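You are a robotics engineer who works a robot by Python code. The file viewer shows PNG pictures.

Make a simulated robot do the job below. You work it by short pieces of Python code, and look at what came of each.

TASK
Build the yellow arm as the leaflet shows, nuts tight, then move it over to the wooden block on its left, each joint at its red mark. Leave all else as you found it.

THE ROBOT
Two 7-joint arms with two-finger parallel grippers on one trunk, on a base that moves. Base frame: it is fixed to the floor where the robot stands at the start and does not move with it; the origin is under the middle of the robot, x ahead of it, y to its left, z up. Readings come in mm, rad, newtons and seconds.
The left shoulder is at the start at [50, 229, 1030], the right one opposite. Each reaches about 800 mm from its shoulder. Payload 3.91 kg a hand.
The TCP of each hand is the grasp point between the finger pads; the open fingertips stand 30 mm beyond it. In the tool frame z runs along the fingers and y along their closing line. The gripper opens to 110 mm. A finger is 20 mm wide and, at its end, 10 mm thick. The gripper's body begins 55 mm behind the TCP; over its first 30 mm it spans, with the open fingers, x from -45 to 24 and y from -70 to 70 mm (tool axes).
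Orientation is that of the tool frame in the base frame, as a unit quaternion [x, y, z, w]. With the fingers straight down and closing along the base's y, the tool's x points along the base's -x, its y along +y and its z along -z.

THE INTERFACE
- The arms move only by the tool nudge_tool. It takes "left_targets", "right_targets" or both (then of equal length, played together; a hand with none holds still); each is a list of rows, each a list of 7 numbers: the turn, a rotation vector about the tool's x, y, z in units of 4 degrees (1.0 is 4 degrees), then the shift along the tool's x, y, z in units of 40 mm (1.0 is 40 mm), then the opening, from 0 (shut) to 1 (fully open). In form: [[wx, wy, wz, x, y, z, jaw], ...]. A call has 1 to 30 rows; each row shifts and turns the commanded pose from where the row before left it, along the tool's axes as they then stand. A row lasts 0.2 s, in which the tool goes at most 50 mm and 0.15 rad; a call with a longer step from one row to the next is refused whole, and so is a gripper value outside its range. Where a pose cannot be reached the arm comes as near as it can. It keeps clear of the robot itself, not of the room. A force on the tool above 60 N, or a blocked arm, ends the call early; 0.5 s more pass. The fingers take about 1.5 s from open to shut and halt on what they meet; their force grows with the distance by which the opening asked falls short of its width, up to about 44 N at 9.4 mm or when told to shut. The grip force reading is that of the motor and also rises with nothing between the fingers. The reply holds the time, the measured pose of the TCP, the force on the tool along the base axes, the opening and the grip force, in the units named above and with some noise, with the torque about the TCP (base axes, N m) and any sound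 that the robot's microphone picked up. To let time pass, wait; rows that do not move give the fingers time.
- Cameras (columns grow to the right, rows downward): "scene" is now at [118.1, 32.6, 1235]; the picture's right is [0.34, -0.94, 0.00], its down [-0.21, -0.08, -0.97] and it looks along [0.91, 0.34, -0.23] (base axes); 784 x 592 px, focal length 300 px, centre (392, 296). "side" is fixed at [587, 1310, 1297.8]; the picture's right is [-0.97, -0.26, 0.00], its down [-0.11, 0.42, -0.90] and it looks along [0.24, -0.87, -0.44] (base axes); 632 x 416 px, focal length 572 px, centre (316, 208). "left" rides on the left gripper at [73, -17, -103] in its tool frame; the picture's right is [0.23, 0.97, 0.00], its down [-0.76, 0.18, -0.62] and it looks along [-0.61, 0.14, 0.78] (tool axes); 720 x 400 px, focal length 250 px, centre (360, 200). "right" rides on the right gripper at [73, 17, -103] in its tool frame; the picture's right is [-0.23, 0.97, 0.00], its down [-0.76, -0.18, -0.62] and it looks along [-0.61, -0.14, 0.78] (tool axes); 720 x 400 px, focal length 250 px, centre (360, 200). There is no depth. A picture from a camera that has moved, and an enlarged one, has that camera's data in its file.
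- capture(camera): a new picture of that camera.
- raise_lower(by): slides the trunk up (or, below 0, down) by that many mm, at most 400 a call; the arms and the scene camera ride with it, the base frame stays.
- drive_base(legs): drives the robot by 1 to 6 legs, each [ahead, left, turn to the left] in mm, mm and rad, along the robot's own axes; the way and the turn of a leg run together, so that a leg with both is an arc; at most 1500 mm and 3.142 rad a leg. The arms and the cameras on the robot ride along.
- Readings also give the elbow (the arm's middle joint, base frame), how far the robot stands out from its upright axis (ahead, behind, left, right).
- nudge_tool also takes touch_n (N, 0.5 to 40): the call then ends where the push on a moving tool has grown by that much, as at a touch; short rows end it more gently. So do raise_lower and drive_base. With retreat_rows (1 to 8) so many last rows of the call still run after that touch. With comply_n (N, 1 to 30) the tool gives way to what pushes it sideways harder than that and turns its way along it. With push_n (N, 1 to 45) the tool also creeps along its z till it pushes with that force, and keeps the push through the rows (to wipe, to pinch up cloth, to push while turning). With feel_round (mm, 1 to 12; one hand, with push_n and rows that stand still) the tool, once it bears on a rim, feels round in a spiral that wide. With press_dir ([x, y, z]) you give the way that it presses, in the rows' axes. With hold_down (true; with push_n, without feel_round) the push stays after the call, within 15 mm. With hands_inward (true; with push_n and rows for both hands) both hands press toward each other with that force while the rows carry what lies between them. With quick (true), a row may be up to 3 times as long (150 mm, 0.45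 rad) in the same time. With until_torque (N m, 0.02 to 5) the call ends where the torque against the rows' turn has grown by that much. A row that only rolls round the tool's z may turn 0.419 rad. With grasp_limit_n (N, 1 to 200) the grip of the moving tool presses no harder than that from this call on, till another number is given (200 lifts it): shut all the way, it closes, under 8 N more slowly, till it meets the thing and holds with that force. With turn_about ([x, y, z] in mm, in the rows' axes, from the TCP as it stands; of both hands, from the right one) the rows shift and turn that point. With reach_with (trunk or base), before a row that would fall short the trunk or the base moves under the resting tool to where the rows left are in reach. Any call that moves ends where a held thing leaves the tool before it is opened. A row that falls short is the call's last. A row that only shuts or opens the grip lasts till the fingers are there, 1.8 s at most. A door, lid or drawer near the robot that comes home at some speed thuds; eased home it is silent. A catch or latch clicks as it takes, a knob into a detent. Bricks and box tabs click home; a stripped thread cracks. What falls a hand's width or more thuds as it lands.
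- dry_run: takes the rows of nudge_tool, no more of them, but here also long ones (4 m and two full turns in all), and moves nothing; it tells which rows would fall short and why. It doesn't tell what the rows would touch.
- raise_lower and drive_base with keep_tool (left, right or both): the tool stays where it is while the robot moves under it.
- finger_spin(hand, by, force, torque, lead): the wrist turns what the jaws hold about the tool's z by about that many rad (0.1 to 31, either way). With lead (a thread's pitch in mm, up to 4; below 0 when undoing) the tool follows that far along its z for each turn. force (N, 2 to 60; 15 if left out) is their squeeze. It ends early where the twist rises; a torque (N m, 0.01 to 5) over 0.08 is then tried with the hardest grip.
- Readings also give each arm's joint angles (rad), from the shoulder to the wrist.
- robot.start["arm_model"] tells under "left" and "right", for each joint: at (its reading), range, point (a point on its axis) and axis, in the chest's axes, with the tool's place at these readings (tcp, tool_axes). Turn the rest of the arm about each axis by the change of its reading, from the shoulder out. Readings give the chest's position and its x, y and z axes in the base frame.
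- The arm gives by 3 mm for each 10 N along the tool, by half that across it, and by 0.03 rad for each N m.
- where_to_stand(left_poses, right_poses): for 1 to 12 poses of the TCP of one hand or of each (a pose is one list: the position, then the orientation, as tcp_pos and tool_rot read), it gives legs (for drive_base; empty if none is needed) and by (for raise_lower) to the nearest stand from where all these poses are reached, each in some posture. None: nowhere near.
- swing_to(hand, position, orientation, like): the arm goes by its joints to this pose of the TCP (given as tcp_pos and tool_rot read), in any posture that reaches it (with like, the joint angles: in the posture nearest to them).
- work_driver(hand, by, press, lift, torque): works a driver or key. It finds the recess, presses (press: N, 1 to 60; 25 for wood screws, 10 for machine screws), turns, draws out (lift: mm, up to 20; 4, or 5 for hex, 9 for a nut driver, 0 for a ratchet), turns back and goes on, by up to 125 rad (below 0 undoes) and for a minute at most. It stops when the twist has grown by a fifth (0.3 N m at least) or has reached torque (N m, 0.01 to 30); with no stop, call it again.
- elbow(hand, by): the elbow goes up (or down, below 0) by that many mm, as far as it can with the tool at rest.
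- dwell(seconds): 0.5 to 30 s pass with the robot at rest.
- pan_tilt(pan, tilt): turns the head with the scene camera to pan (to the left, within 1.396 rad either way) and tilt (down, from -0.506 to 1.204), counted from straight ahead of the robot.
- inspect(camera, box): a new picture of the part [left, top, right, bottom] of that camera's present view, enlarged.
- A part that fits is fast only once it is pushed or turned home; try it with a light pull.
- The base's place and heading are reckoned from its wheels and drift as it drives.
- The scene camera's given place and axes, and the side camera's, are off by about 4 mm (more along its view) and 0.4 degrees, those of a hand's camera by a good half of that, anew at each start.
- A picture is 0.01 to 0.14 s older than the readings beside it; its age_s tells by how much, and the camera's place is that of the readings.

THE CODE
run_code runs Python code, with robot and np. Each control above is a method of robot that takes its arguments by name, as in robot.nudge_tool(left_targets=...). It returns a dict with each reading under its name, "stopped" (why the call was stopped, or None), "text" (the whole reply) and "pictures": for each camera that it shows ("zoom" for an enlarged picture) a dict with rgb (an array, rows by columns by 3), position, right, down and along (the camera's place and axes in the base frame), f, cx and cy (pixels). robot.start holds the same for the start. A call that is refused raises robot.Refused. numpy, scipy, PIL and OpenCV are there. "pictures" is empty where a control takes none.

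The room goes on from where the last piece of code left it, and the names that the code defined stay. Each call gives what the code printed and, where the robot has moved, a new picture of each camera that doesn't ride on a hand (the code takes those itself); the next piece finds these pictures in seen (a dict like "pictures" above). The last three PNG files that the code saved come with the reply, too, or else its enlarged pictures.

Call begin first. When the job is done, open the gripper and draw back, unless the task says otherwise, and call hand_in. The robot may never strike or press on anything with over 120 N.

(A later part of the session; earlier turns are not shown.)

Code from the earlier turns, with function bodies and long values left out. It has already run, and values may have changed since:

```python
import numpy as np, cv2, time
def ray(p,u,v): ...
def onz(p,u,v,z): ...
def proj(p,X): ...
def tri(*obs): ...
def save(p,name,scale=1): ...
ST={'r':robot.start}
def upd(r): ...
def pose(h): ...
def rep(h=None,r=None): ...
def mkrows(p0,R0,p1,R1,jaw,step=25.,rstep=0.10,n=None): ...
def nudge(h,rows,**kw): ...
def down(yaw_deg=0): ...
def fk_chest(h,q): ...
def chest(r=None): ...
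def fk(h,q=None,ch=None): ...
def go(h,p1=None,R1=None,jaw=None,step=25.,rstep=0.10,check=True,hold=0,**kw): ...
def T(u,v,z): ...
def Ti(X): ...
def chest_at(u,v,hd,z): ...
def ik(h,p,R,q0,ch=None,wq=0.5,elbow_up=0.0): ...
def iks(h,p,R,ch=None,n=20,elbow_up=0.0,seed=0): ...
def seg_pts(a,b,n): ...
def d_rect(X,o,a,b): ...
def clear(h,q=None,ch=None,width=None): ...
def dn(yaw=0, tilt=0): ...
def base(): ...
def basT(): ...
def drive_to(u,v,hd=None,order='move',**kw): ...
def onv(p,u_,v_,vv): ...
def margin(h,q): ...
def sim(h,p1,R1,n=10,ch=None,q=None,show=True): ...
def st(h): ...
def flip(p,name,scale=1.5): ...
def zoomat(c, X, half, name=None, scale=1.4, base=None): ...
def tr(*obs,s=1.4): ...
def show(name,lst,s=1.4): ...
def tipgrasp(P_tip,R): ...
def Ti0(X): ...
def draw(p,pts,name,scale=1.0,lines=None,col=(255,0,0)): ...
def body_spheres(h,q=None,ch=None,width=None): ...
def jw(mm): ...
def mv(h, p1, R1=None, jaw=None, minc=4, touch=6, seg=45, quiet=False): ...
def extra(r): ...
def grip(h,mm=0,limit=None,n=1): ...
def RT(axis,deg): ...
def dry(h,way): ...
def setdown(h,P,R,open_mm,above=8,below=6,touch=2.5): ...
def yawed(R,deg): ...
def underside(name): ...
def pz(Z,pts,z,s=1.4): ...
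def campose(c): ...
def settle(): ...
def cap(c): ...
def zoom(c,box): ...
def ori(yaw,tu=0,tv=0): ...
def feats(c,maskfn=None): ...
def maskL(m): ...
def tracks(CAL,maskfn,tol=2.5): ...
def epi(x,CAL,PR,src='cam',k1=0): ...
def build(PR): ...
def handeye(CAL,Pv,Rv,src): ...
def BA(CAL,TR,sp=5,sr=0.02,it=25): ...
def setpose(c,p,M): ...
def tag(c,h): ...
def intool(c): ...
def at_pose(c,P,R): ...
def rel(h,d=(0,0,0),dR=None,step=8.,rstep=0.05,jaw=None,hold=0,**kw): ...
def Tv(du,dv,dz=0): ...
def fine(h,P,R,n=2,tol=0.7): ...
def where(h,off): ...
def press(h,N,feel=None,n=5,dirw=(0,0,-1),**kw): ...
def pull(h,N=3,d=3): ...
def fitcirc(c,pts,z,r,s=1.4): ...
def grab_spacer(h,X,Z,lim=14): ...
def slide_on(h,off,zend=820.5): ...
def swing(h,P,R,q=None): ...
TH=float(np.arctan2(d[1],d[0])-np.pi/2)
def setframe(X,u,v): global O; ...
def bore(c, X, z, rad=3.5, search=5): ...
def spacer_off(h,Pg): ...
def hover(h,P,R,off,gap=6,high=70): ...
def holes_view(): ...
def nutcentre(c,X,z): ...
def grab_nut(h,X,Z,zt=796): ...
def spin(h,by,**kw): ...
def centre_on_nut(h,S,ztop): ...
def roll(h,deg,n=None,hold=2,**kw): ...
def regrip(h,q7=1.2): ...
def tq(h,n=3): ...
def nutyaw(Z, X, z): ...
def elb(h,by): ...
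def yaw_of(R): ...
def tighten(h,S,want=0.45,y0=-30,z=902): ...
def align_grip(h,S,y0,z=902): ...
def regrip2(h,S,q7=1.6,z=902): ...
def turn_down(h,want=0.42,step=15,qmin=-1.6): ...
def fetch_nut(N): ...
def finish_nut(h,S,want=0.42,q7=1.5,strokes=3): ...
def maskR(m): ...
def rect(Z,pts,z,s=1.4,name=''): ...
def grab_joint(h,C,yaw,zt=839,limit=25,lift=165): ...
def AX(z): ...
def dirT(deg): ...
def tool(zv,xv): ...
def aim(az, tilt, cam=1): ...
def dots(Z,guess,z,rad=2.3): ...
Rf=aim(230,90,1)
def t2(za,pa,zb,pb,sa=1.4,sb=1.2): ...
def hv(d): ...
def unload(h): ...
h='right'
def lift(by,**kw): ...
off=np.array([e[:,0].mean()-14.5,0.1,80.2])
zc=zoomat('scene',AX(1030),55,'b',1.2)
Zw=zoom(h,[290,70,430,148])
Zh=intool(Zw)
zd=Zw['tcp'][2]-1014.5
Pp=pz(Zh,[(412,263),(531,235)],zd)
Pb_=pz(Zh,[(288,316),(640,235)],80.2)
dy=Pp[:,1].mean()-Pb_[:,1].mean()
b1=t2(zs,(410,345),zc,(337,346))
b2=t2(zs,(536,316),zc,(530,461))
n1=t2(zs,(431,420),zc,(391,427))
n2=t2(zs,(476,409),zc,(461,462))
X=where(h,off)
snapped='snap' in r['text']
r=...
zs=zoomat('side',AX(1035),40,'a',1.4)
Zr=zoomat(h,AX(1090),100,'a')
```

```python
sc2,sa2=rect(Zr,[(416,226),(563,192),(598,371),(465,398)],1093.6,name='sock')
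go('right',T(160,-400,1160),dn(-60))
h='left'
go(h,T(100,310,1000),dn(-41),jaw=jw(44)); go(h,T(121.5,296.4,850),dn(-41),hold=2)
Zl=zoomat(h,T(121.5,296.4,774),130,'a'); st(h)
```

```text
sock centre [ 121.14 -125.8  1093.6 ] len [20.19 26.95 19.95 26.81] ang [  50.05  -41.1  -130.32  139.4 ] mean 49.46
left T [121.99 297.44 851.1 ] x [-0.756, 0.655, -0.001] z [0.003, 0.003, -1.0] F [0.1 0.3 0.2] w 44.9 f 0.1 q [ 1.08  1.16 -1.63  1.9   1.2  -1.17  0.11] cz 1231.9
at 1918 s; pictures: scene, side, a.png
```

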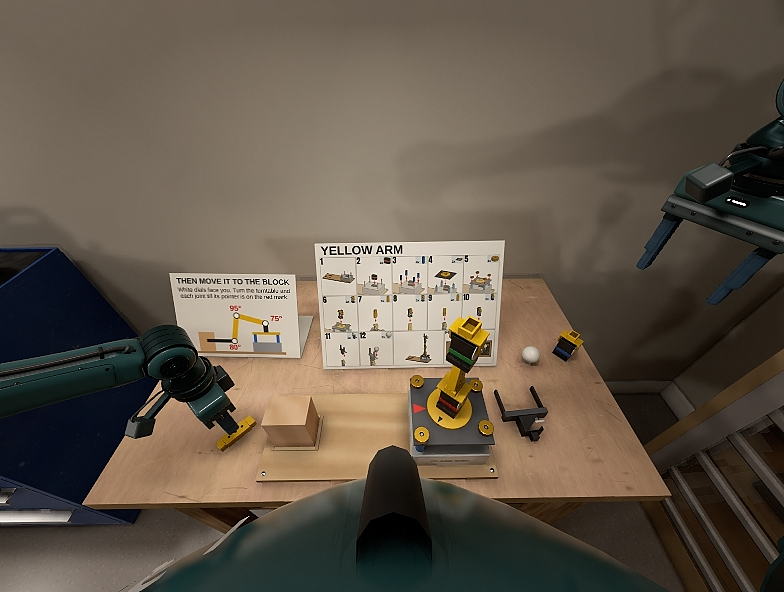

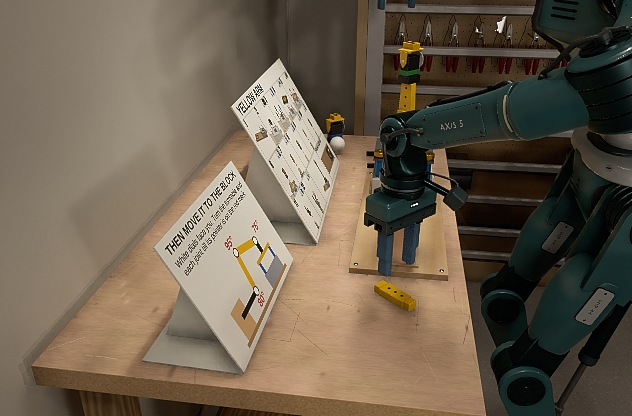

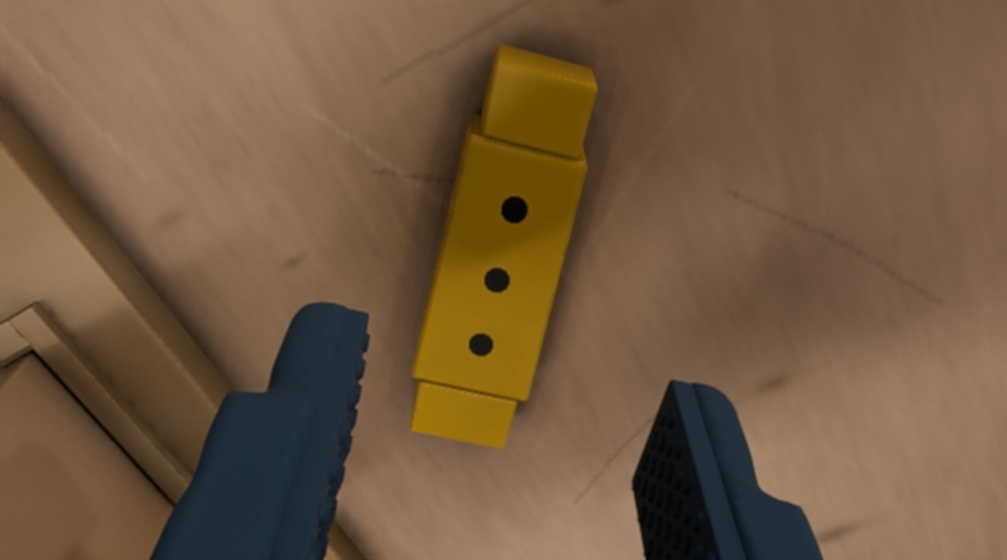

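```python
lb,la=rect(Zl,[(469,133),(586,161),(526,401),(414,377)],774,name='body')
rect(Zl,[(495,60),(597,85),(582,156),(482,132)],773.5,name='narrow')
rect(Zl,[(420,382),(517,402),(503,448),(411,429)],773.5,name='wide')
hs=pz(Zl,[(514,209),(497,279),(481,344)],774); an=np.degrees(np.arctan2(*(hs[2]-hs[0])[1::-1])-TH); print(Ti(hs),an)
C=hs[1]-dirT(an)*7
fine(h,np.r_[C[:2],830],dn(an))
c=cap(h); r=rel(h,[0,0,791.8-c['tcp'][2]],step=6,touch_n=4); assert not r['stopped']
grip(h,0,30); c=cap(h); Pg=c['tcp']; Rg=c['R']; print(Ti(Pg))
rel(h,[0,0,20],step=6); rel(h,[0,0,200],step=25); st(h)
Zg=intool(zoom(h,[240,85,480,218])); zt=Pg[2]-774.3
D=dots(Zg,[(7,0,zt),(-7,0,zt),(-21,0,zt)],zt); print(D); draw(Zg,list(D),'a',1.4)
```

```text
body centre [120.79 295.57 774.  ] len [21.2  49.38 23.73 49.03] ang [  49.33  -39.52 -131.55  137.54] mean 48.97
narrow centre [ 97.67 316.2  773.5 ] len [17.75 11.78 18.15 11.66] ang [  49.64  -37.48 -130.68  140.56] mean 50.3
wide centre [144.38 274.81 773.5 ] len [20.61 11.7  20.23 11.52] ang [  48.92  -42.43 -131.6   139.43] mean 48.6
[[110.68 304.51 774.  ]
 [120.99 295.47 774.  ]
 [131.45 286.24 774.  ]] -41.327862018246094
grip 22.6 26.2 F [0.0, -0.2, -1.3] None
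[115.16 300.87 792.29]
left T [ 113.3   302.29 1013.1 ] x [-0.752, 0.66, -0.002] z [-0.002, -0.005, -1.0] F [-0.7 -0.2 -0.3] w 22.6 f 26.4 q [ 1.34  1.32 -1.41  2.12  1.49 -1.54  0.08] cz 1231.9
[[  7.    -0.4   17.99]
 [ -6.7   -0.5   17.99]
 [-20.3   -0.7   17.99]]
at 1927 s; pictures: scene, side, a.png
```

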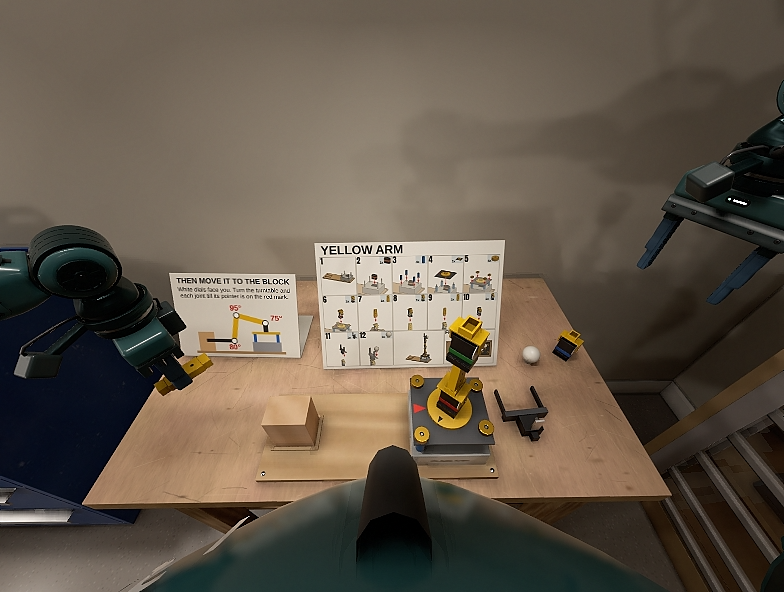

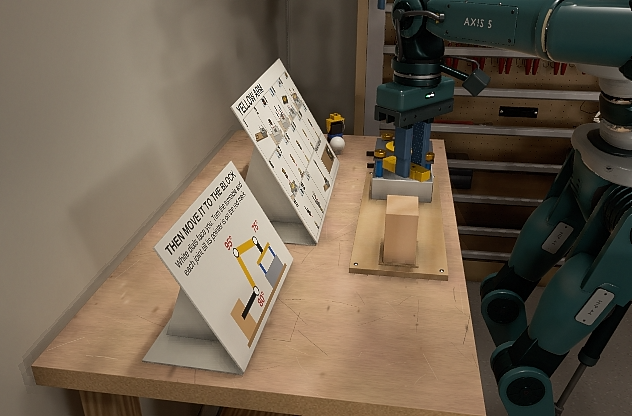

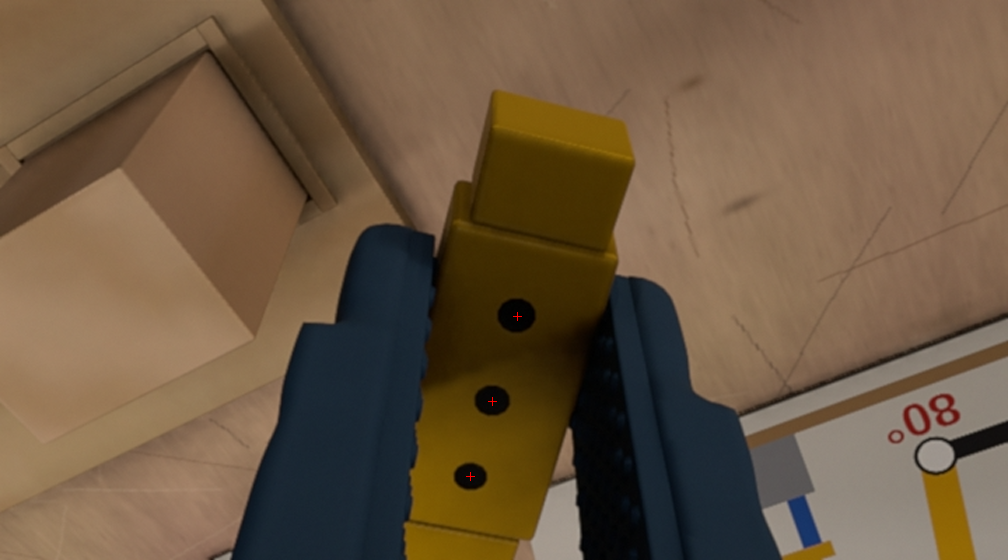

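```python
off=np.array([-43.5,-0.8,25.0]); SK=T(120.8,-125.5,1093.6)
way=[(T(130,150,1180),dn(10)),(T(150,-20,1190),aim(230,45,1)),(SK+[0,0,40]-Rf.apply(off),Rf),(SK+[0,0,14]-Rf.apply(off),Rf)]
print(dry(h,way))
for P,R in way:
    r=go(h,P,R,step=20,rstep=0.07); print(clear(h),Ti(r['left_elbow']))
    assert not r['stopped']
fine(h,SK+[0,0,3.5]-Rf.apply(off),Rf); st(h); where(h,off)
zs=zoomat('side',AX(1100),40,'a',1.4); zc=zoomat('scene',AX(1100),50,'b',1.2)
```

```text
every row is in reach
{'sign1': (311, 'finger'), 'sign2': (352, 'finger'), 'wall': (428, 'wristj')} [  20.3   413.74 1290.1 ]
{'sign1': (267, 'body'), 'sign2': (373, 'box'), 'wall': (325, 'wristj')} [  83.55  330.06 1248.  ]
{'sign1': (177, 'wristj'), 'sign2': (279, 'fore'), 'wall': (310, 'wrist')} [  73.08  262.62 1103.9 ]
{'sign1': (163, 'wristj'), 'sign2': (262, 'wristj'), 'wall': (312, 'wrist')} [  69.76  266.04 1090.  ]
left T [ 135.24 -107.29 1143.2 ] x [-0.006, 0.002, 1.0] z [-0.644, -0.765, -0.002] F [-0.7  0.4 -0.5] w 22.6 f 26.5 q [ 1.04  0.24 -1.04  1.37  2.5  -1.35  1.8 ] cz 1230.2
at [ 119.61 -126.45 1099.04] F [-0.7  0.4 -0.5] T [-0.03 -0.05  0.  ] w 22.6
at 1938 s; pictures: scene, side, a.png, b.png
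```

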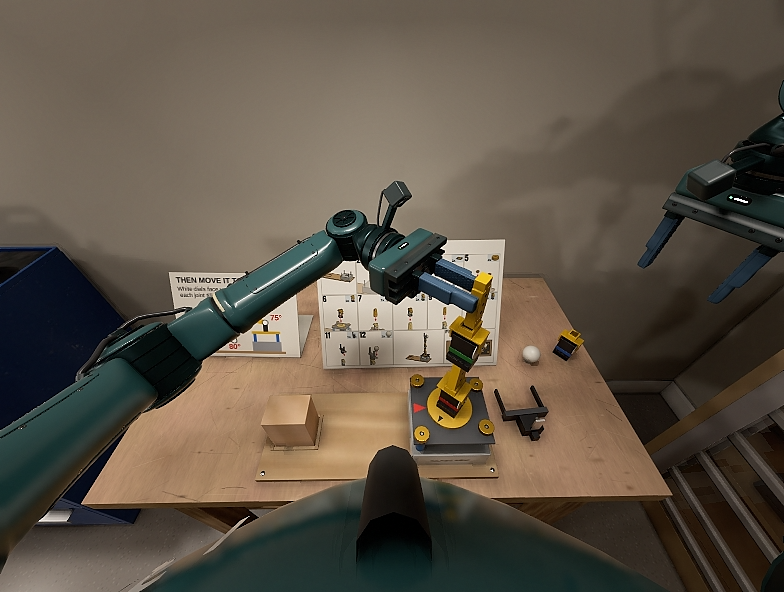

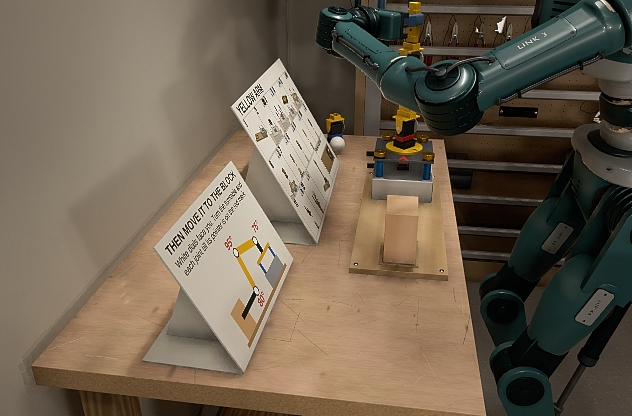

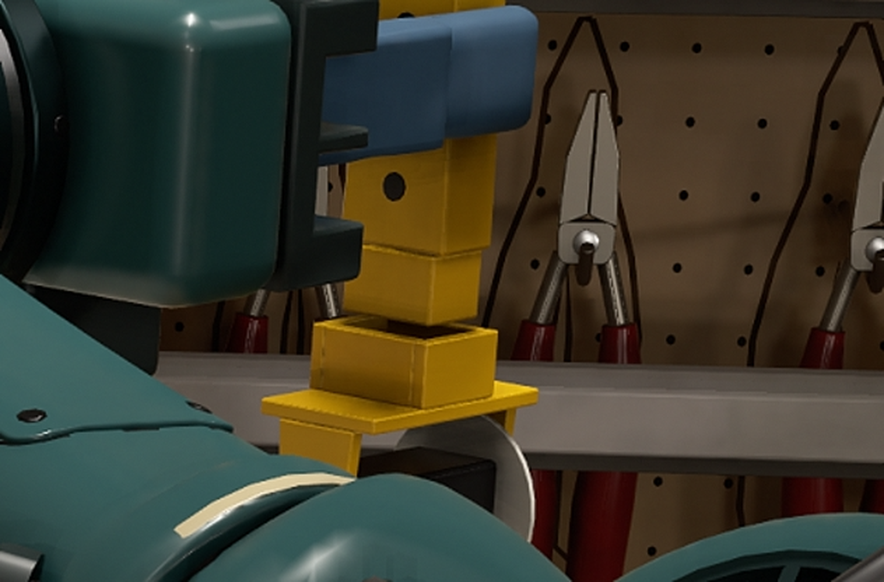

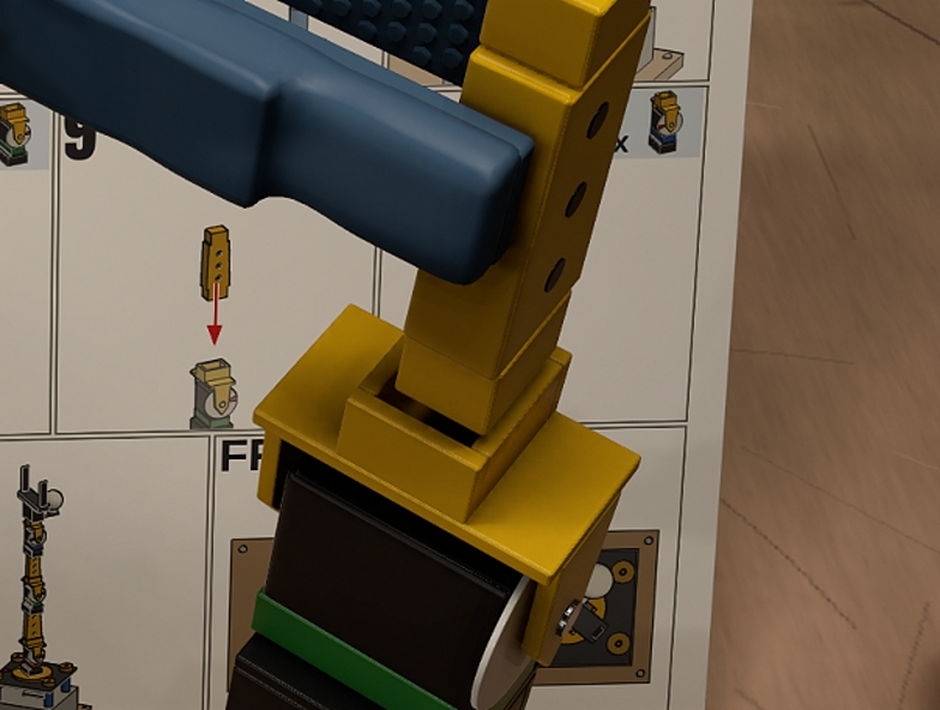

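```python
l1=t2(zs,(430,326),zc,(395,388)); l2_=t2(zs,(476,317),zc,(484,435)); s1=t2(zs,(426,342),zc,(346,401)); s2=t2(zs,(498,330),zc,(478,473))
d=hv((l1+l2_-s1-s2)/2); print('diff',d,hv(l1-l2_),hv(s1-s2))
cor=dirT(140)*(-3.2-d[0])+dirT(50)*(-d[1]); print(hv(cor)); assert np.linalg.norm(cor)<3
rel(h,cor,hold=1); where(h,off)
r=rel(h,[0,0,-20],step=1.5,touch_n=4); X=where(h,off); snapped='snap' in r['text']
if X[2]<1086 and not snapped:
    r=press(h,10,n=5); where(h,off)
zs=zoomat('side',AX(1100),40,'a',1.4); zc=zoomat('scene',AX(1100),50,'b',1.2)
```

```text
diff [-4.06 -1.58  2.18] [ 0.39 13.62  0.03] [ 0.16 20.53  0.14]
[0.86 1.58 0.  ]
at [ 121.07 -123.93 1097.48] F [0.1 0.2 0.4] T [-0.02 -0.01 -0.01] w 22.6
  >> stopped in row 13 (left hand): the force on the tool changed by as much as was asked; the commanded pose now lies on the row's line, as far along as the tool got
at [ 120.86 -123.48 1083.74] F [0.5 0.  0.3] T [-0.04 -0.02  0.06] w 22.6
  >> heard: snap
at [ 120.76 -123.47 1083.75] F [ 1.1 -0.6 10.4] T [-0.11  0.02  0.01] w 22.6
at 1943 s; pictures: scene, side, a.png, b.png
```

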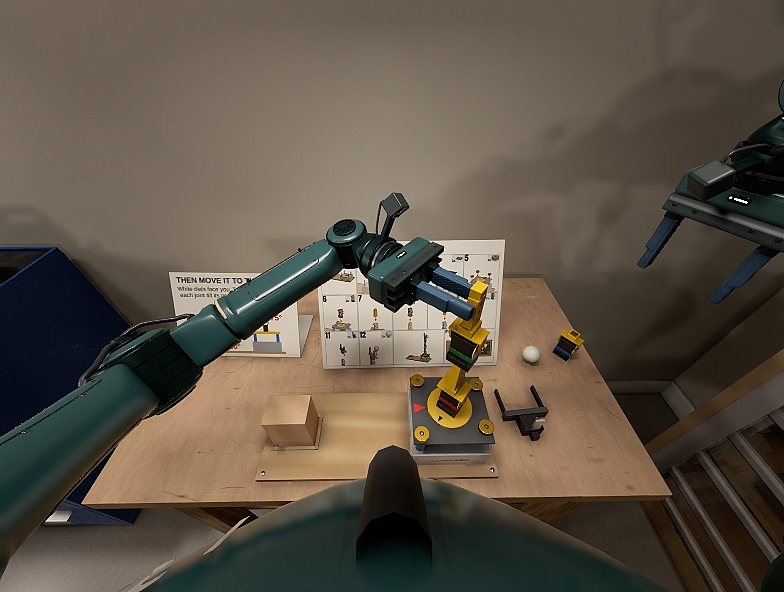

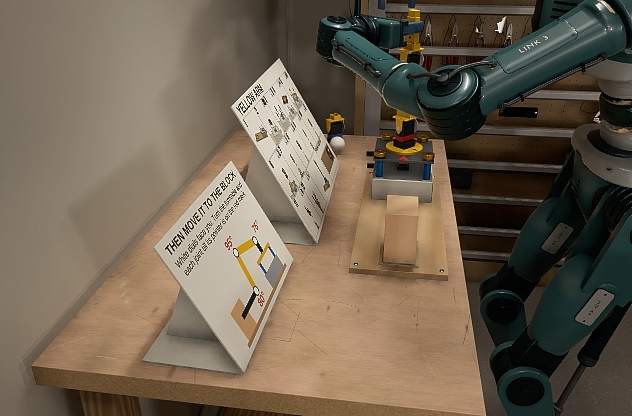

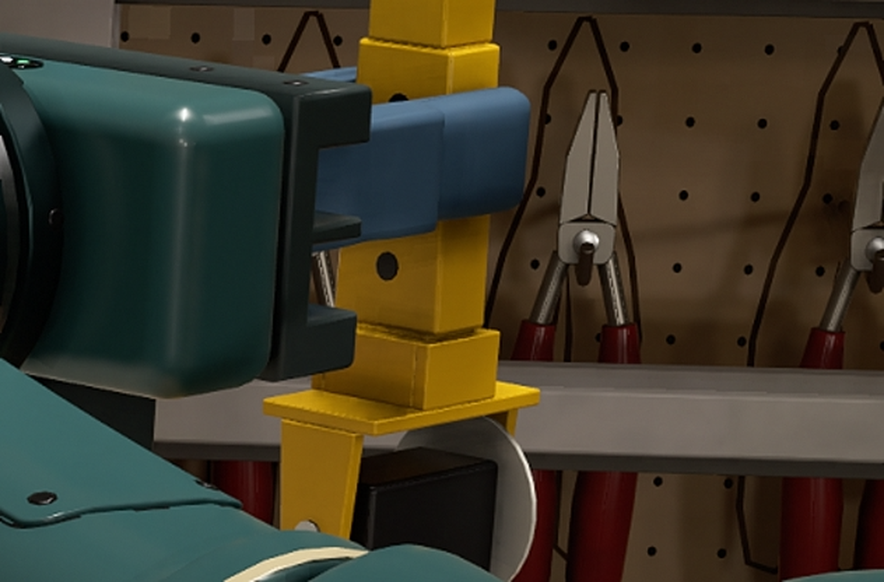

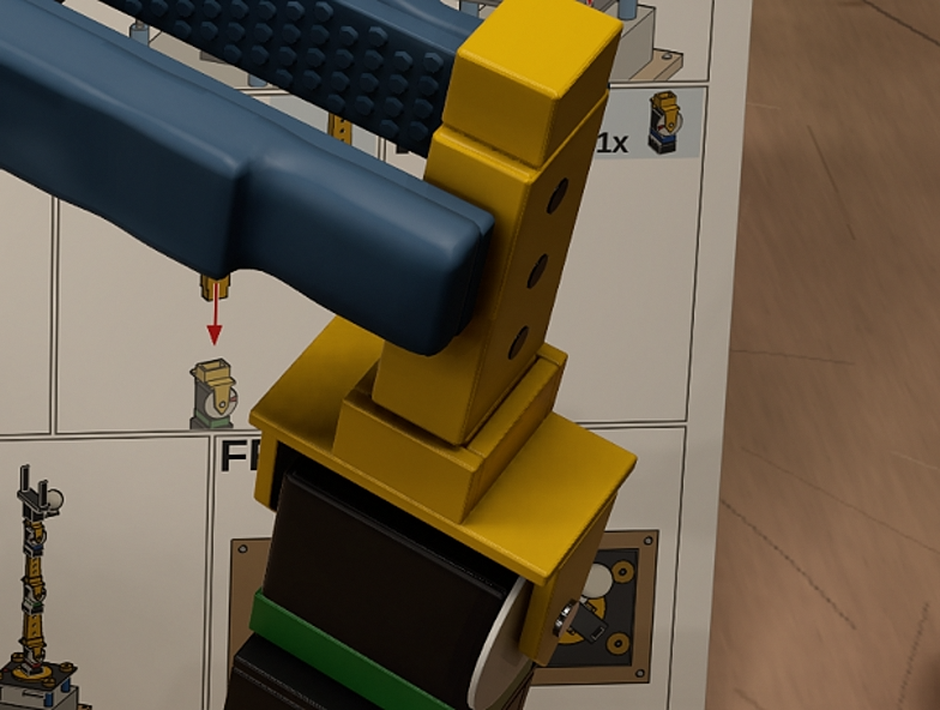

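```python
rel(h,[0,0,2.4],step=1,hold=2); settle(); where(h,off); pull(h,3,4); where(h,off)
nudge(h,[[0,0,0,0,0,0,jw(48)]]*3)
r=rel(h,dirT(50)*30,step=8,touch_n=4); r=rel(h,[0,0,70],step=15,touch_n=5); st(h)
for P,R in [(T(160,0,1200),aim(230,45,1)),(T(130,150,1160),dn(10)),(T(60,300,1100),dn(0)),(T(-10,360,1090),dn(0))]:
    r=go('left',P,R); assert not r['stopped']
h='right'
print(dry(h,[(T(280,-450,1000),dn(-50)),(T(308,-452,900),dn(-50)),(T(308,-452,839),dn(-50))]))
```

```text
at [ 120.71 -123.55 1083.84] F [ 0.9 -2.1  3.4] T [-0.13 -0.01  0.01] w 22.6
  >> stopped in row 8 (left hand): the force on the tool changed by as much as was asked; the commanded pose now lies on the row's line, as far along as the tool got
pull: stopped 0.1
at [ 119.84 -123.74 1084.34] F [ 0.  -0.1 -0.3] T [-0.05  0.    0.  ] w 22.6
left T [ 155.29  -79.84 1198.2 ] x [-0.001, 0.001, 1.0] z [-0.641, -0.767, 0.001] F [0.4 0.5 0.3] w 48.4 f 0.1 q [ 1.11  0.24 -0.92  1.35  2.5  -1.43  1.93] cz 1228.3
every row is in reach
at 1960 s; pictures: scene, side
```

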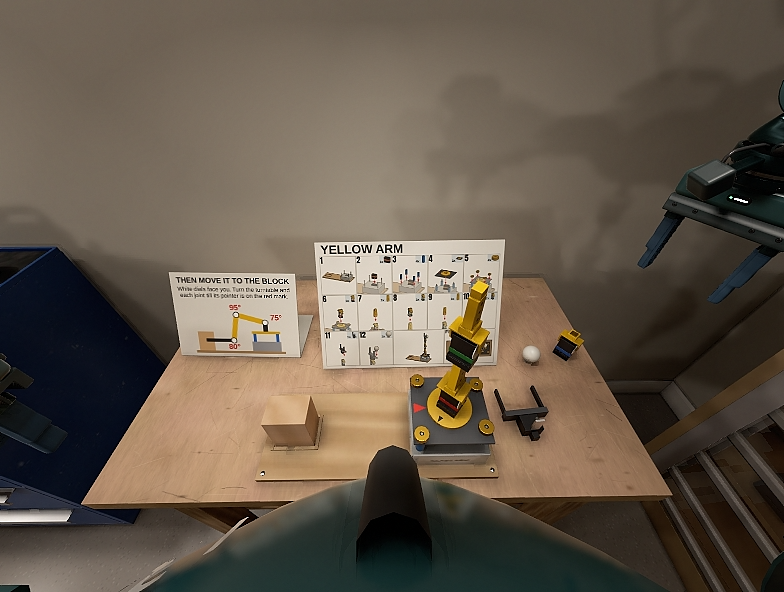

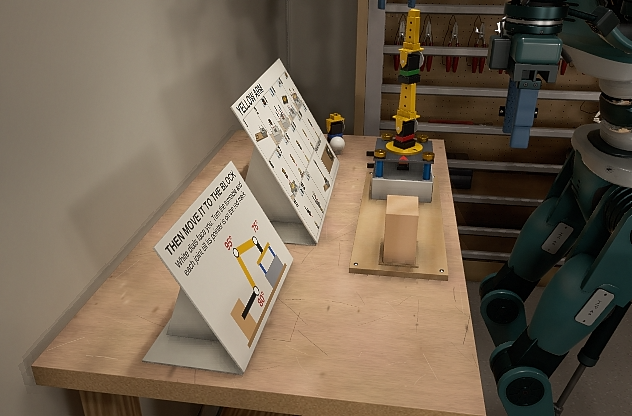

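```python
go(h,T(280,-450,1000),dn(-50),jaw=jw(72)); go(h,T(309,-450,900),dn(-50),hold=2); print(clear(h))
Zb_a=zoomat(h,T(309,-450,830),100,'b'); st(h)
```

```text
{'sign1': (123, 'body'), 'sign2': (578, 'cam'), 'wall': (237, 'body')}
right T [ 307.03 -449.94  899.9 ] x [-0.641, 0.768, -0.0] z [0.004, 0.003, -1.0] F [-0.4 -0.3  0. ] w 72.1 f 0.0 q [ 1.42  0.8  -1.81  0.91 -1.44  1.23 -2.16] cz 1227.4
at 1964 s; pictures: scene, side, b.png
```

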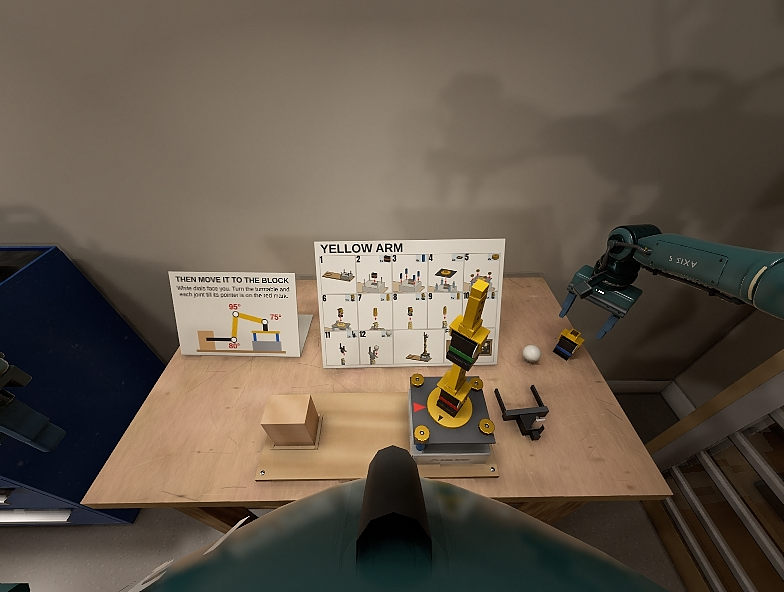

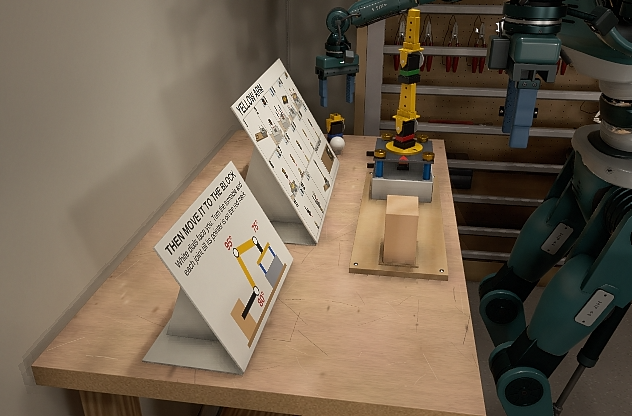

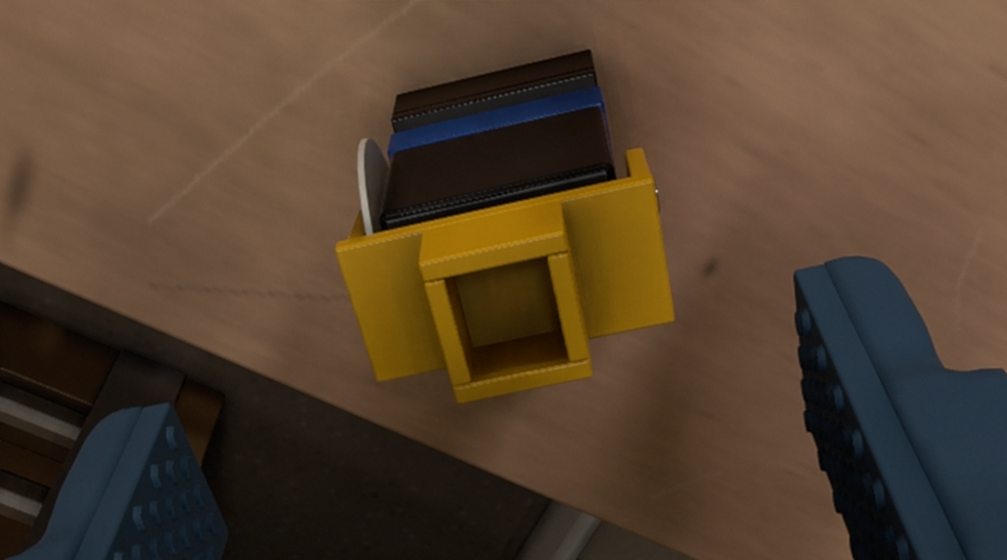

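```python
bc,ba=rect(Zb_a,[(420,264),(566,231),(591,376),(457,403)],840,name='sock')
rect(Zb_a,[(442,281),(547,257),(570,362),(471,383)],840,name='in')
bc2,ba2=rect(Zb_a,[(337,249),(652,183),(674,321),(378,381)],827,name='yoke')
print(dn(ba2-90).inv().apply(pz(Zb_a,[(397,94),(590,50)],760)-bc))
Pg=grab_joint(h,(bc+bc2)/2,(ba+ba2)/2-90)
Zh=intool(zoom(h,[290,80,430,158])); save(Zh,'a',1.4)
R=dn(-40.1)
print(dry(h,[(T(200,-380,1270),dn(-50)),(AX(1270),R),(AX(1220),R)])); print(ST['r']['trunk travel'] if 'trunk travel' in ST['r'] else [l for l in ST['r']['text'].splitlines() if 'trunk' in l])
```

```text
sock centre [ 310.51 -451.41  840.  ] len [20.16 21.89 19.86 21.72] ang [  40.04  -51.89 -140.43  128.9 ] mean 39.13
in centre [ 310.45 -451.59  840.  ] len [14.68 16.05 14.57 15.99] ang [  40.32  -50.08 -139.9   130.31] mean 40.16
yoke centre [ 310.83 -451.95  827.  ] len [46.01 21.46 46.34 21.84] ang [  38.92  -50.03 -140.6   129.09] mean 39.28
[[ 11.52 -18.24  80.  ]
 [ 11.41  18.06  80.  ]]
grip 46.2 26.2 F [0.6, 0.3, -0.1] None
grasp at [ 310.62 -451.11  840.29]
right T [ 310.82 -451.99 1005.1 ] x [-0.629, 0.777, 0.006] z [-0.005, 0.003, -1.0] F [ 0.  -0.1 -0.6] w 46.2 f 26.0 q [ 1.64  0.85 -1.82  1.   -1.42  1.43 -2.12] cz 1225.8
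every row is in reach
['trunk travel left (down, up): [-450.0, 53.0]']
at 1974 s; pictures: scene, side, a.png
```

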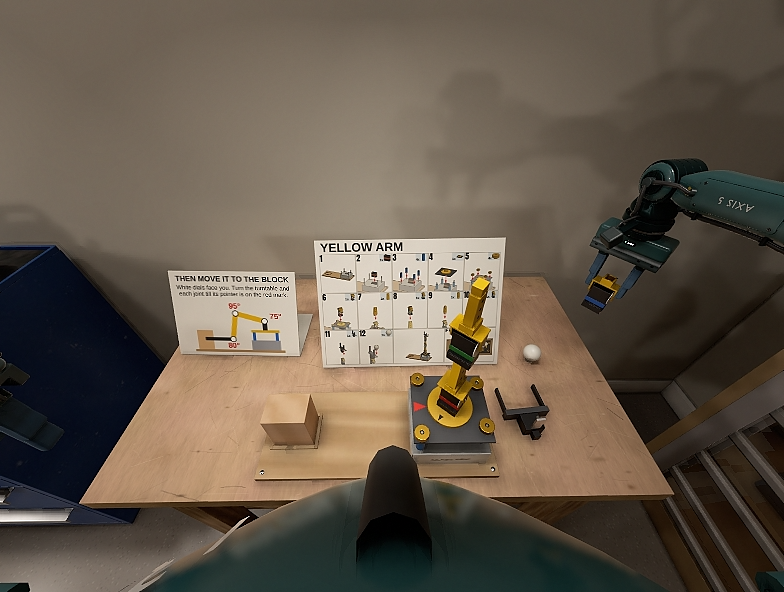

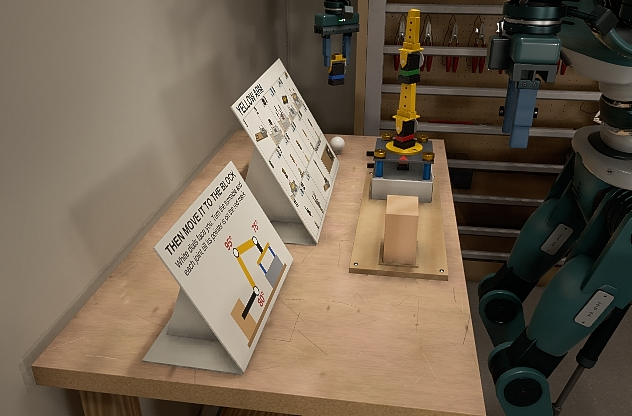

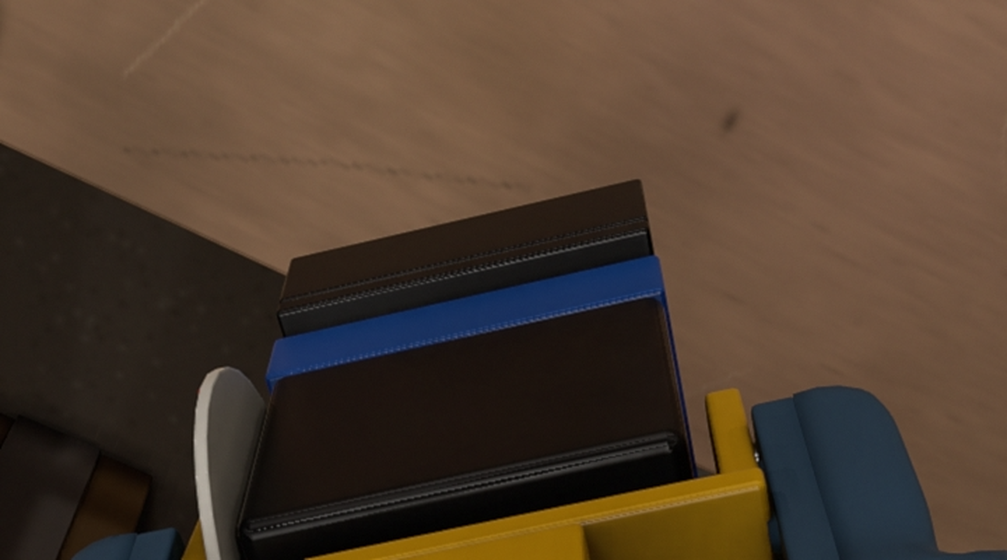

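```python
e=pz(Zh,[(292,259),(641,179)],80.2); print(e)
lift(40)
off=np.array([e[:,0].mean()-12.0,0.1,80.2]); print(off)
go(h,T(200,-380,1275),dn(-50))
hover(h,T(120.2,-124.6,1156),R,off,gap=5,high=36); where(h,off)
zs=zoomat('side',AX(1150),40,'a',1.4); zc=zoomat('scene',AX(1160),60,'b',1.2); Zw=zoom(h,[290,70,430,148]); save(Zw,'c',1.4)
```

```text
[[ 12.24 -18.    80.2 ]
 [ 12.22  18.44  80.2 ]]
chest 1264.9 None
[ 0.23  0.1  80.2 ]
right T [ 119.47 -125.77 1240.2 ] x [-0.762, 0.647, -0.004] z [0.008, 0.003, -1.0] F [ 0.3  0.  -1.2] w 46.2 f 25.5 q [ 2.09  0.61 -1.61  1.92 -1.09  1.66 -1.11] cz 1264.4
at [ 119.74 -123.7  1160.01] F [ 0.3  0.  -1.2] T [-0.03  0.04  0.01] w 46.2
at 1982 s; pictures: scene, side, a.png, b.png, c.png
```

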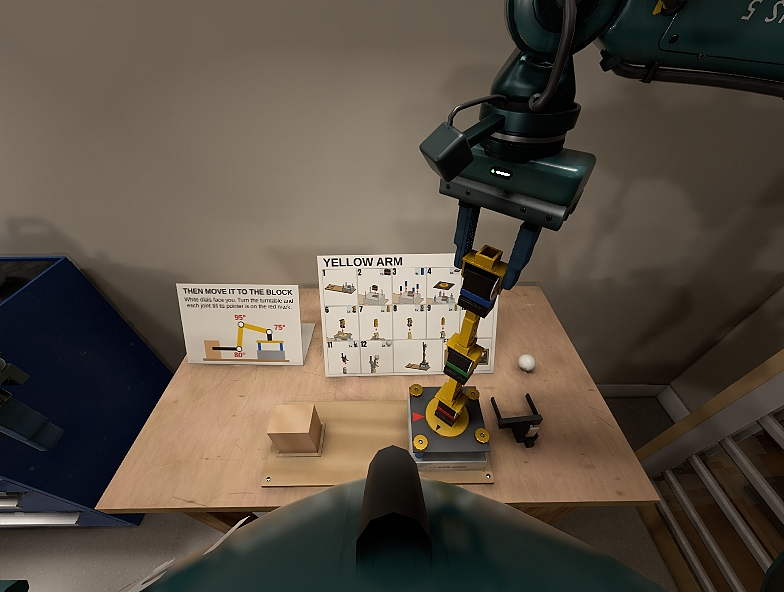

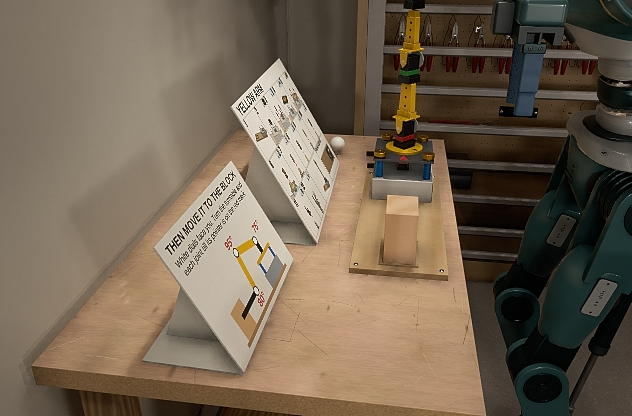

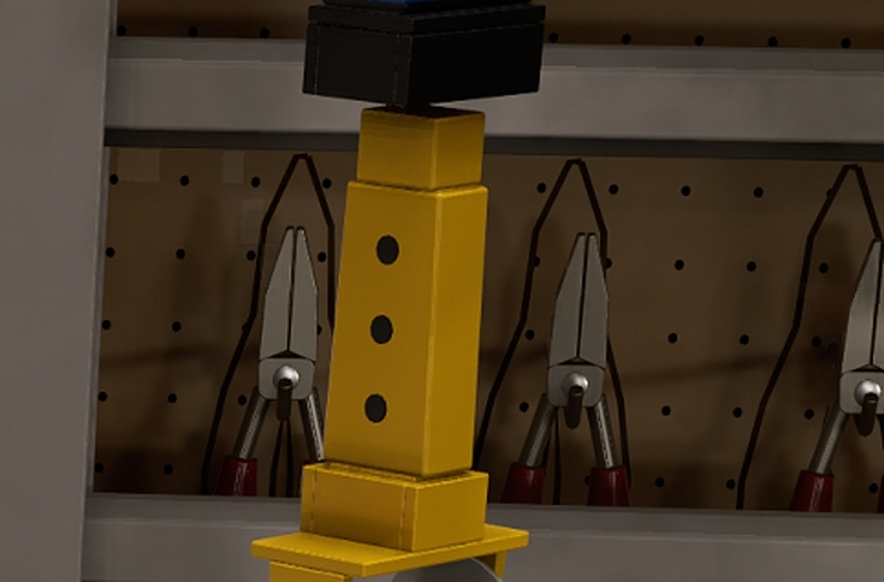

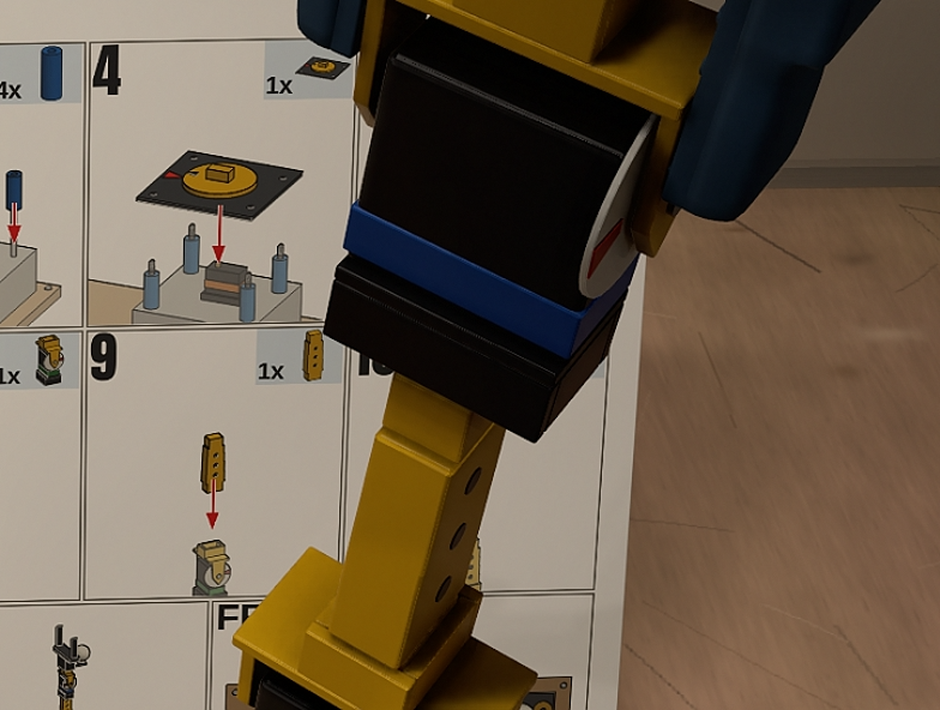

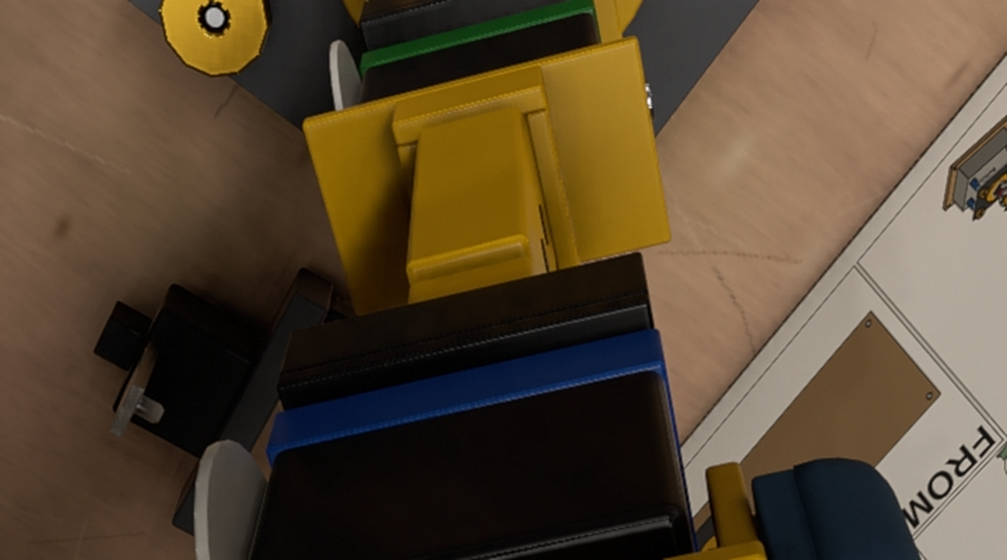

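```python
Zh=intool(Zw); zd=Zw['tcp'][2]-1144.5
Pp=pz(Zh,[(411,283),(529,255)],zd); Pb_=pz(Zh,[(292,333),(641,252)],80.2)
print('dy',Pp[:,1].mean()-Pb_[:,1].mean(),'dx',Pp[:,0].mean()-9-(Pb_[:,0].mean()-12))
b1=t2(zs,(406,106),zc,(324,336)); b2=t2(zs,(540,92),zc,(536,442)); n1=t2(zs,(435,190),zc,(382,425)); n2=t2(zs,(481,183),zc,(458,461))
d=hv((b1+b2-n1-n2)/2); print('diff',d,hv(b1-b2),hv(n1-n2))
cor=dirT(140)*(3.0-d[0])+dirT(50)*(-d[1]); print(hv(cor)); assert np.linalg.norm(cor)<3
if np.linalg.norm(cor)>0.7: rel(h,cor,hold=1); where(h,off)
r=rel(h,[0,0,-20],step=1.5,touch_n=4); X=where(h,off); snapped='snap' in r['text']
if X[2]<1148 and not snapped:
    r=press(h,9,n=5); where(h,off)
zs=zoomat('side',AX(1150),40,'a',1.4)
```

```text
dy -0.32708107194650093 dx 0.28351382432105865
diff [ 2.43  0.21 14.96] [ 0.27 37.08  0.15] [ 0.61 13.43 -0.09]
[ 0.57 -0.21  0.  ]
  >> stopped in row 13 (right hand): the force on the tool changed by as much as was asked; the commanded pose now lies on the row's line, as far along as the tool got
at [ 120.05 -123.49 1145.74] F [-1.2 -0.1  1.4] T [0.01 0.01 0.04] w 46.2
  >> heard: snap
at [ 119.88 -123.43 1145.88] F [-0.3 -0.9  9.4] T [-0.12  0.15  0.04] w 46.2
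at 1987 s; pictures: scene, side, a.png
```

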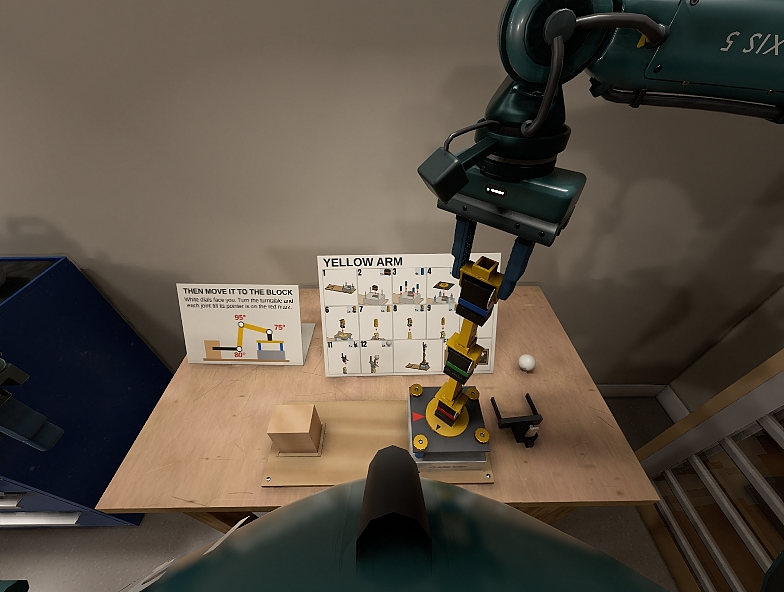

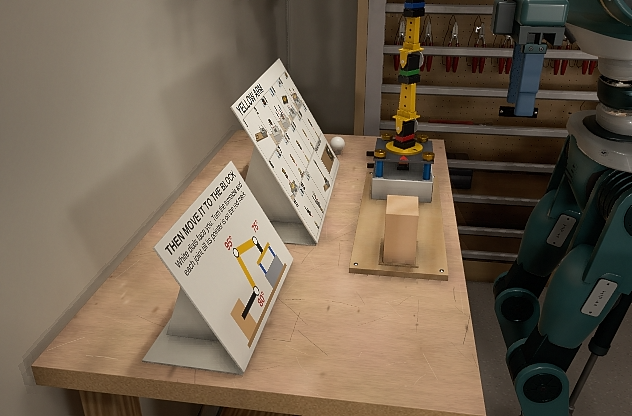

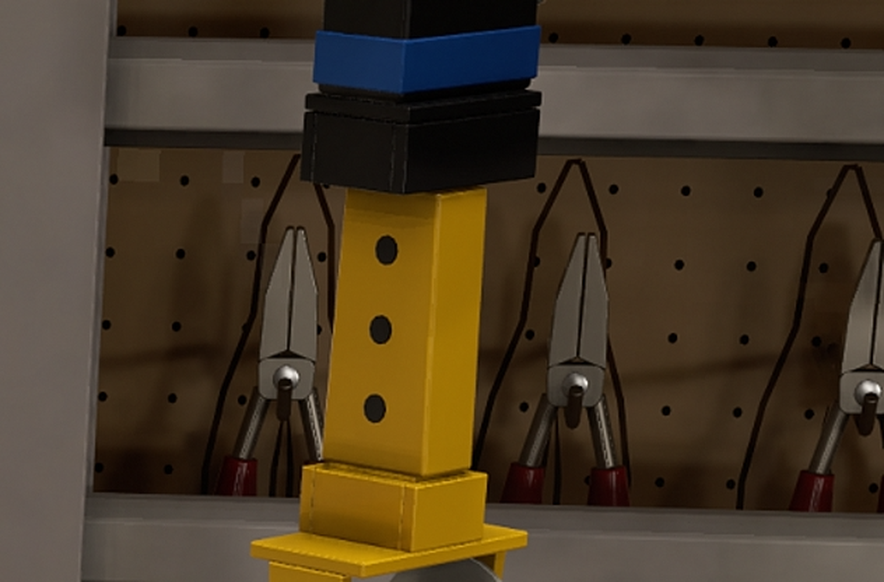

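```python
rel(h,[0,0,2.4],step=1,hold=2); settle(); where(h,off); pull(h,3,4); where(h,off)
nudge(h,[[0,0,0,0,0,0,jw(72)]]*3); rel(h,[0,0,55],step=10,touch_n=4); settle()
Zr=zoomat(h,AX(1220),100,'a'); st(h)
go(h,T(150,-380,1270),dn(-40)); go(h,T(150,-330,1000),dn(-10)); go(h,T(150,-295,900),dn(0),hold=2); st(h)
Zc1=zoomat(h,T(150,-290,780),170,'b')
```

```text
at [ 120.08 -125.   1146.65] F [-0.6 -0.4  2.5] T [ 0.    0.05 -0.04] w 46.2
  >> stopped in row 8 (right hand): the force on the tool changed by as much as was asked; the commanded pose now lies on the row's line, as far along as the tool got
pull: stopped -1.9
at [ 119.53 -124.34 1145.06] F [ 0.2  0.2 -1.1] T [-0.02  0.06  0.  ] w 46.2
right T [ 120.53 -126.2  1282.6 ] x [-0.762, 0.647, -0.003] z [0.004, 0.0, -1.0] F [0.2 1.1 0. ] w 72.2 f 0.0 q [ 2.13  0.58 -1.55  1.83 -1.03  1.75 -1.13] cz 1265.8
right T [ 149.33 -293.72  900.6 ] x [-1.0, -0.007, -0.0] z [0.0, 0.006, -1.0] F [0.4 0.4 0.3] w 72.2 f 0.0 q [ 1.43  0.99 -1.97  1.87 -1.81  1.1  -2.2 ] cz 1261.9
at 2002 s; pictures: scene, side, a.png, b.png
```

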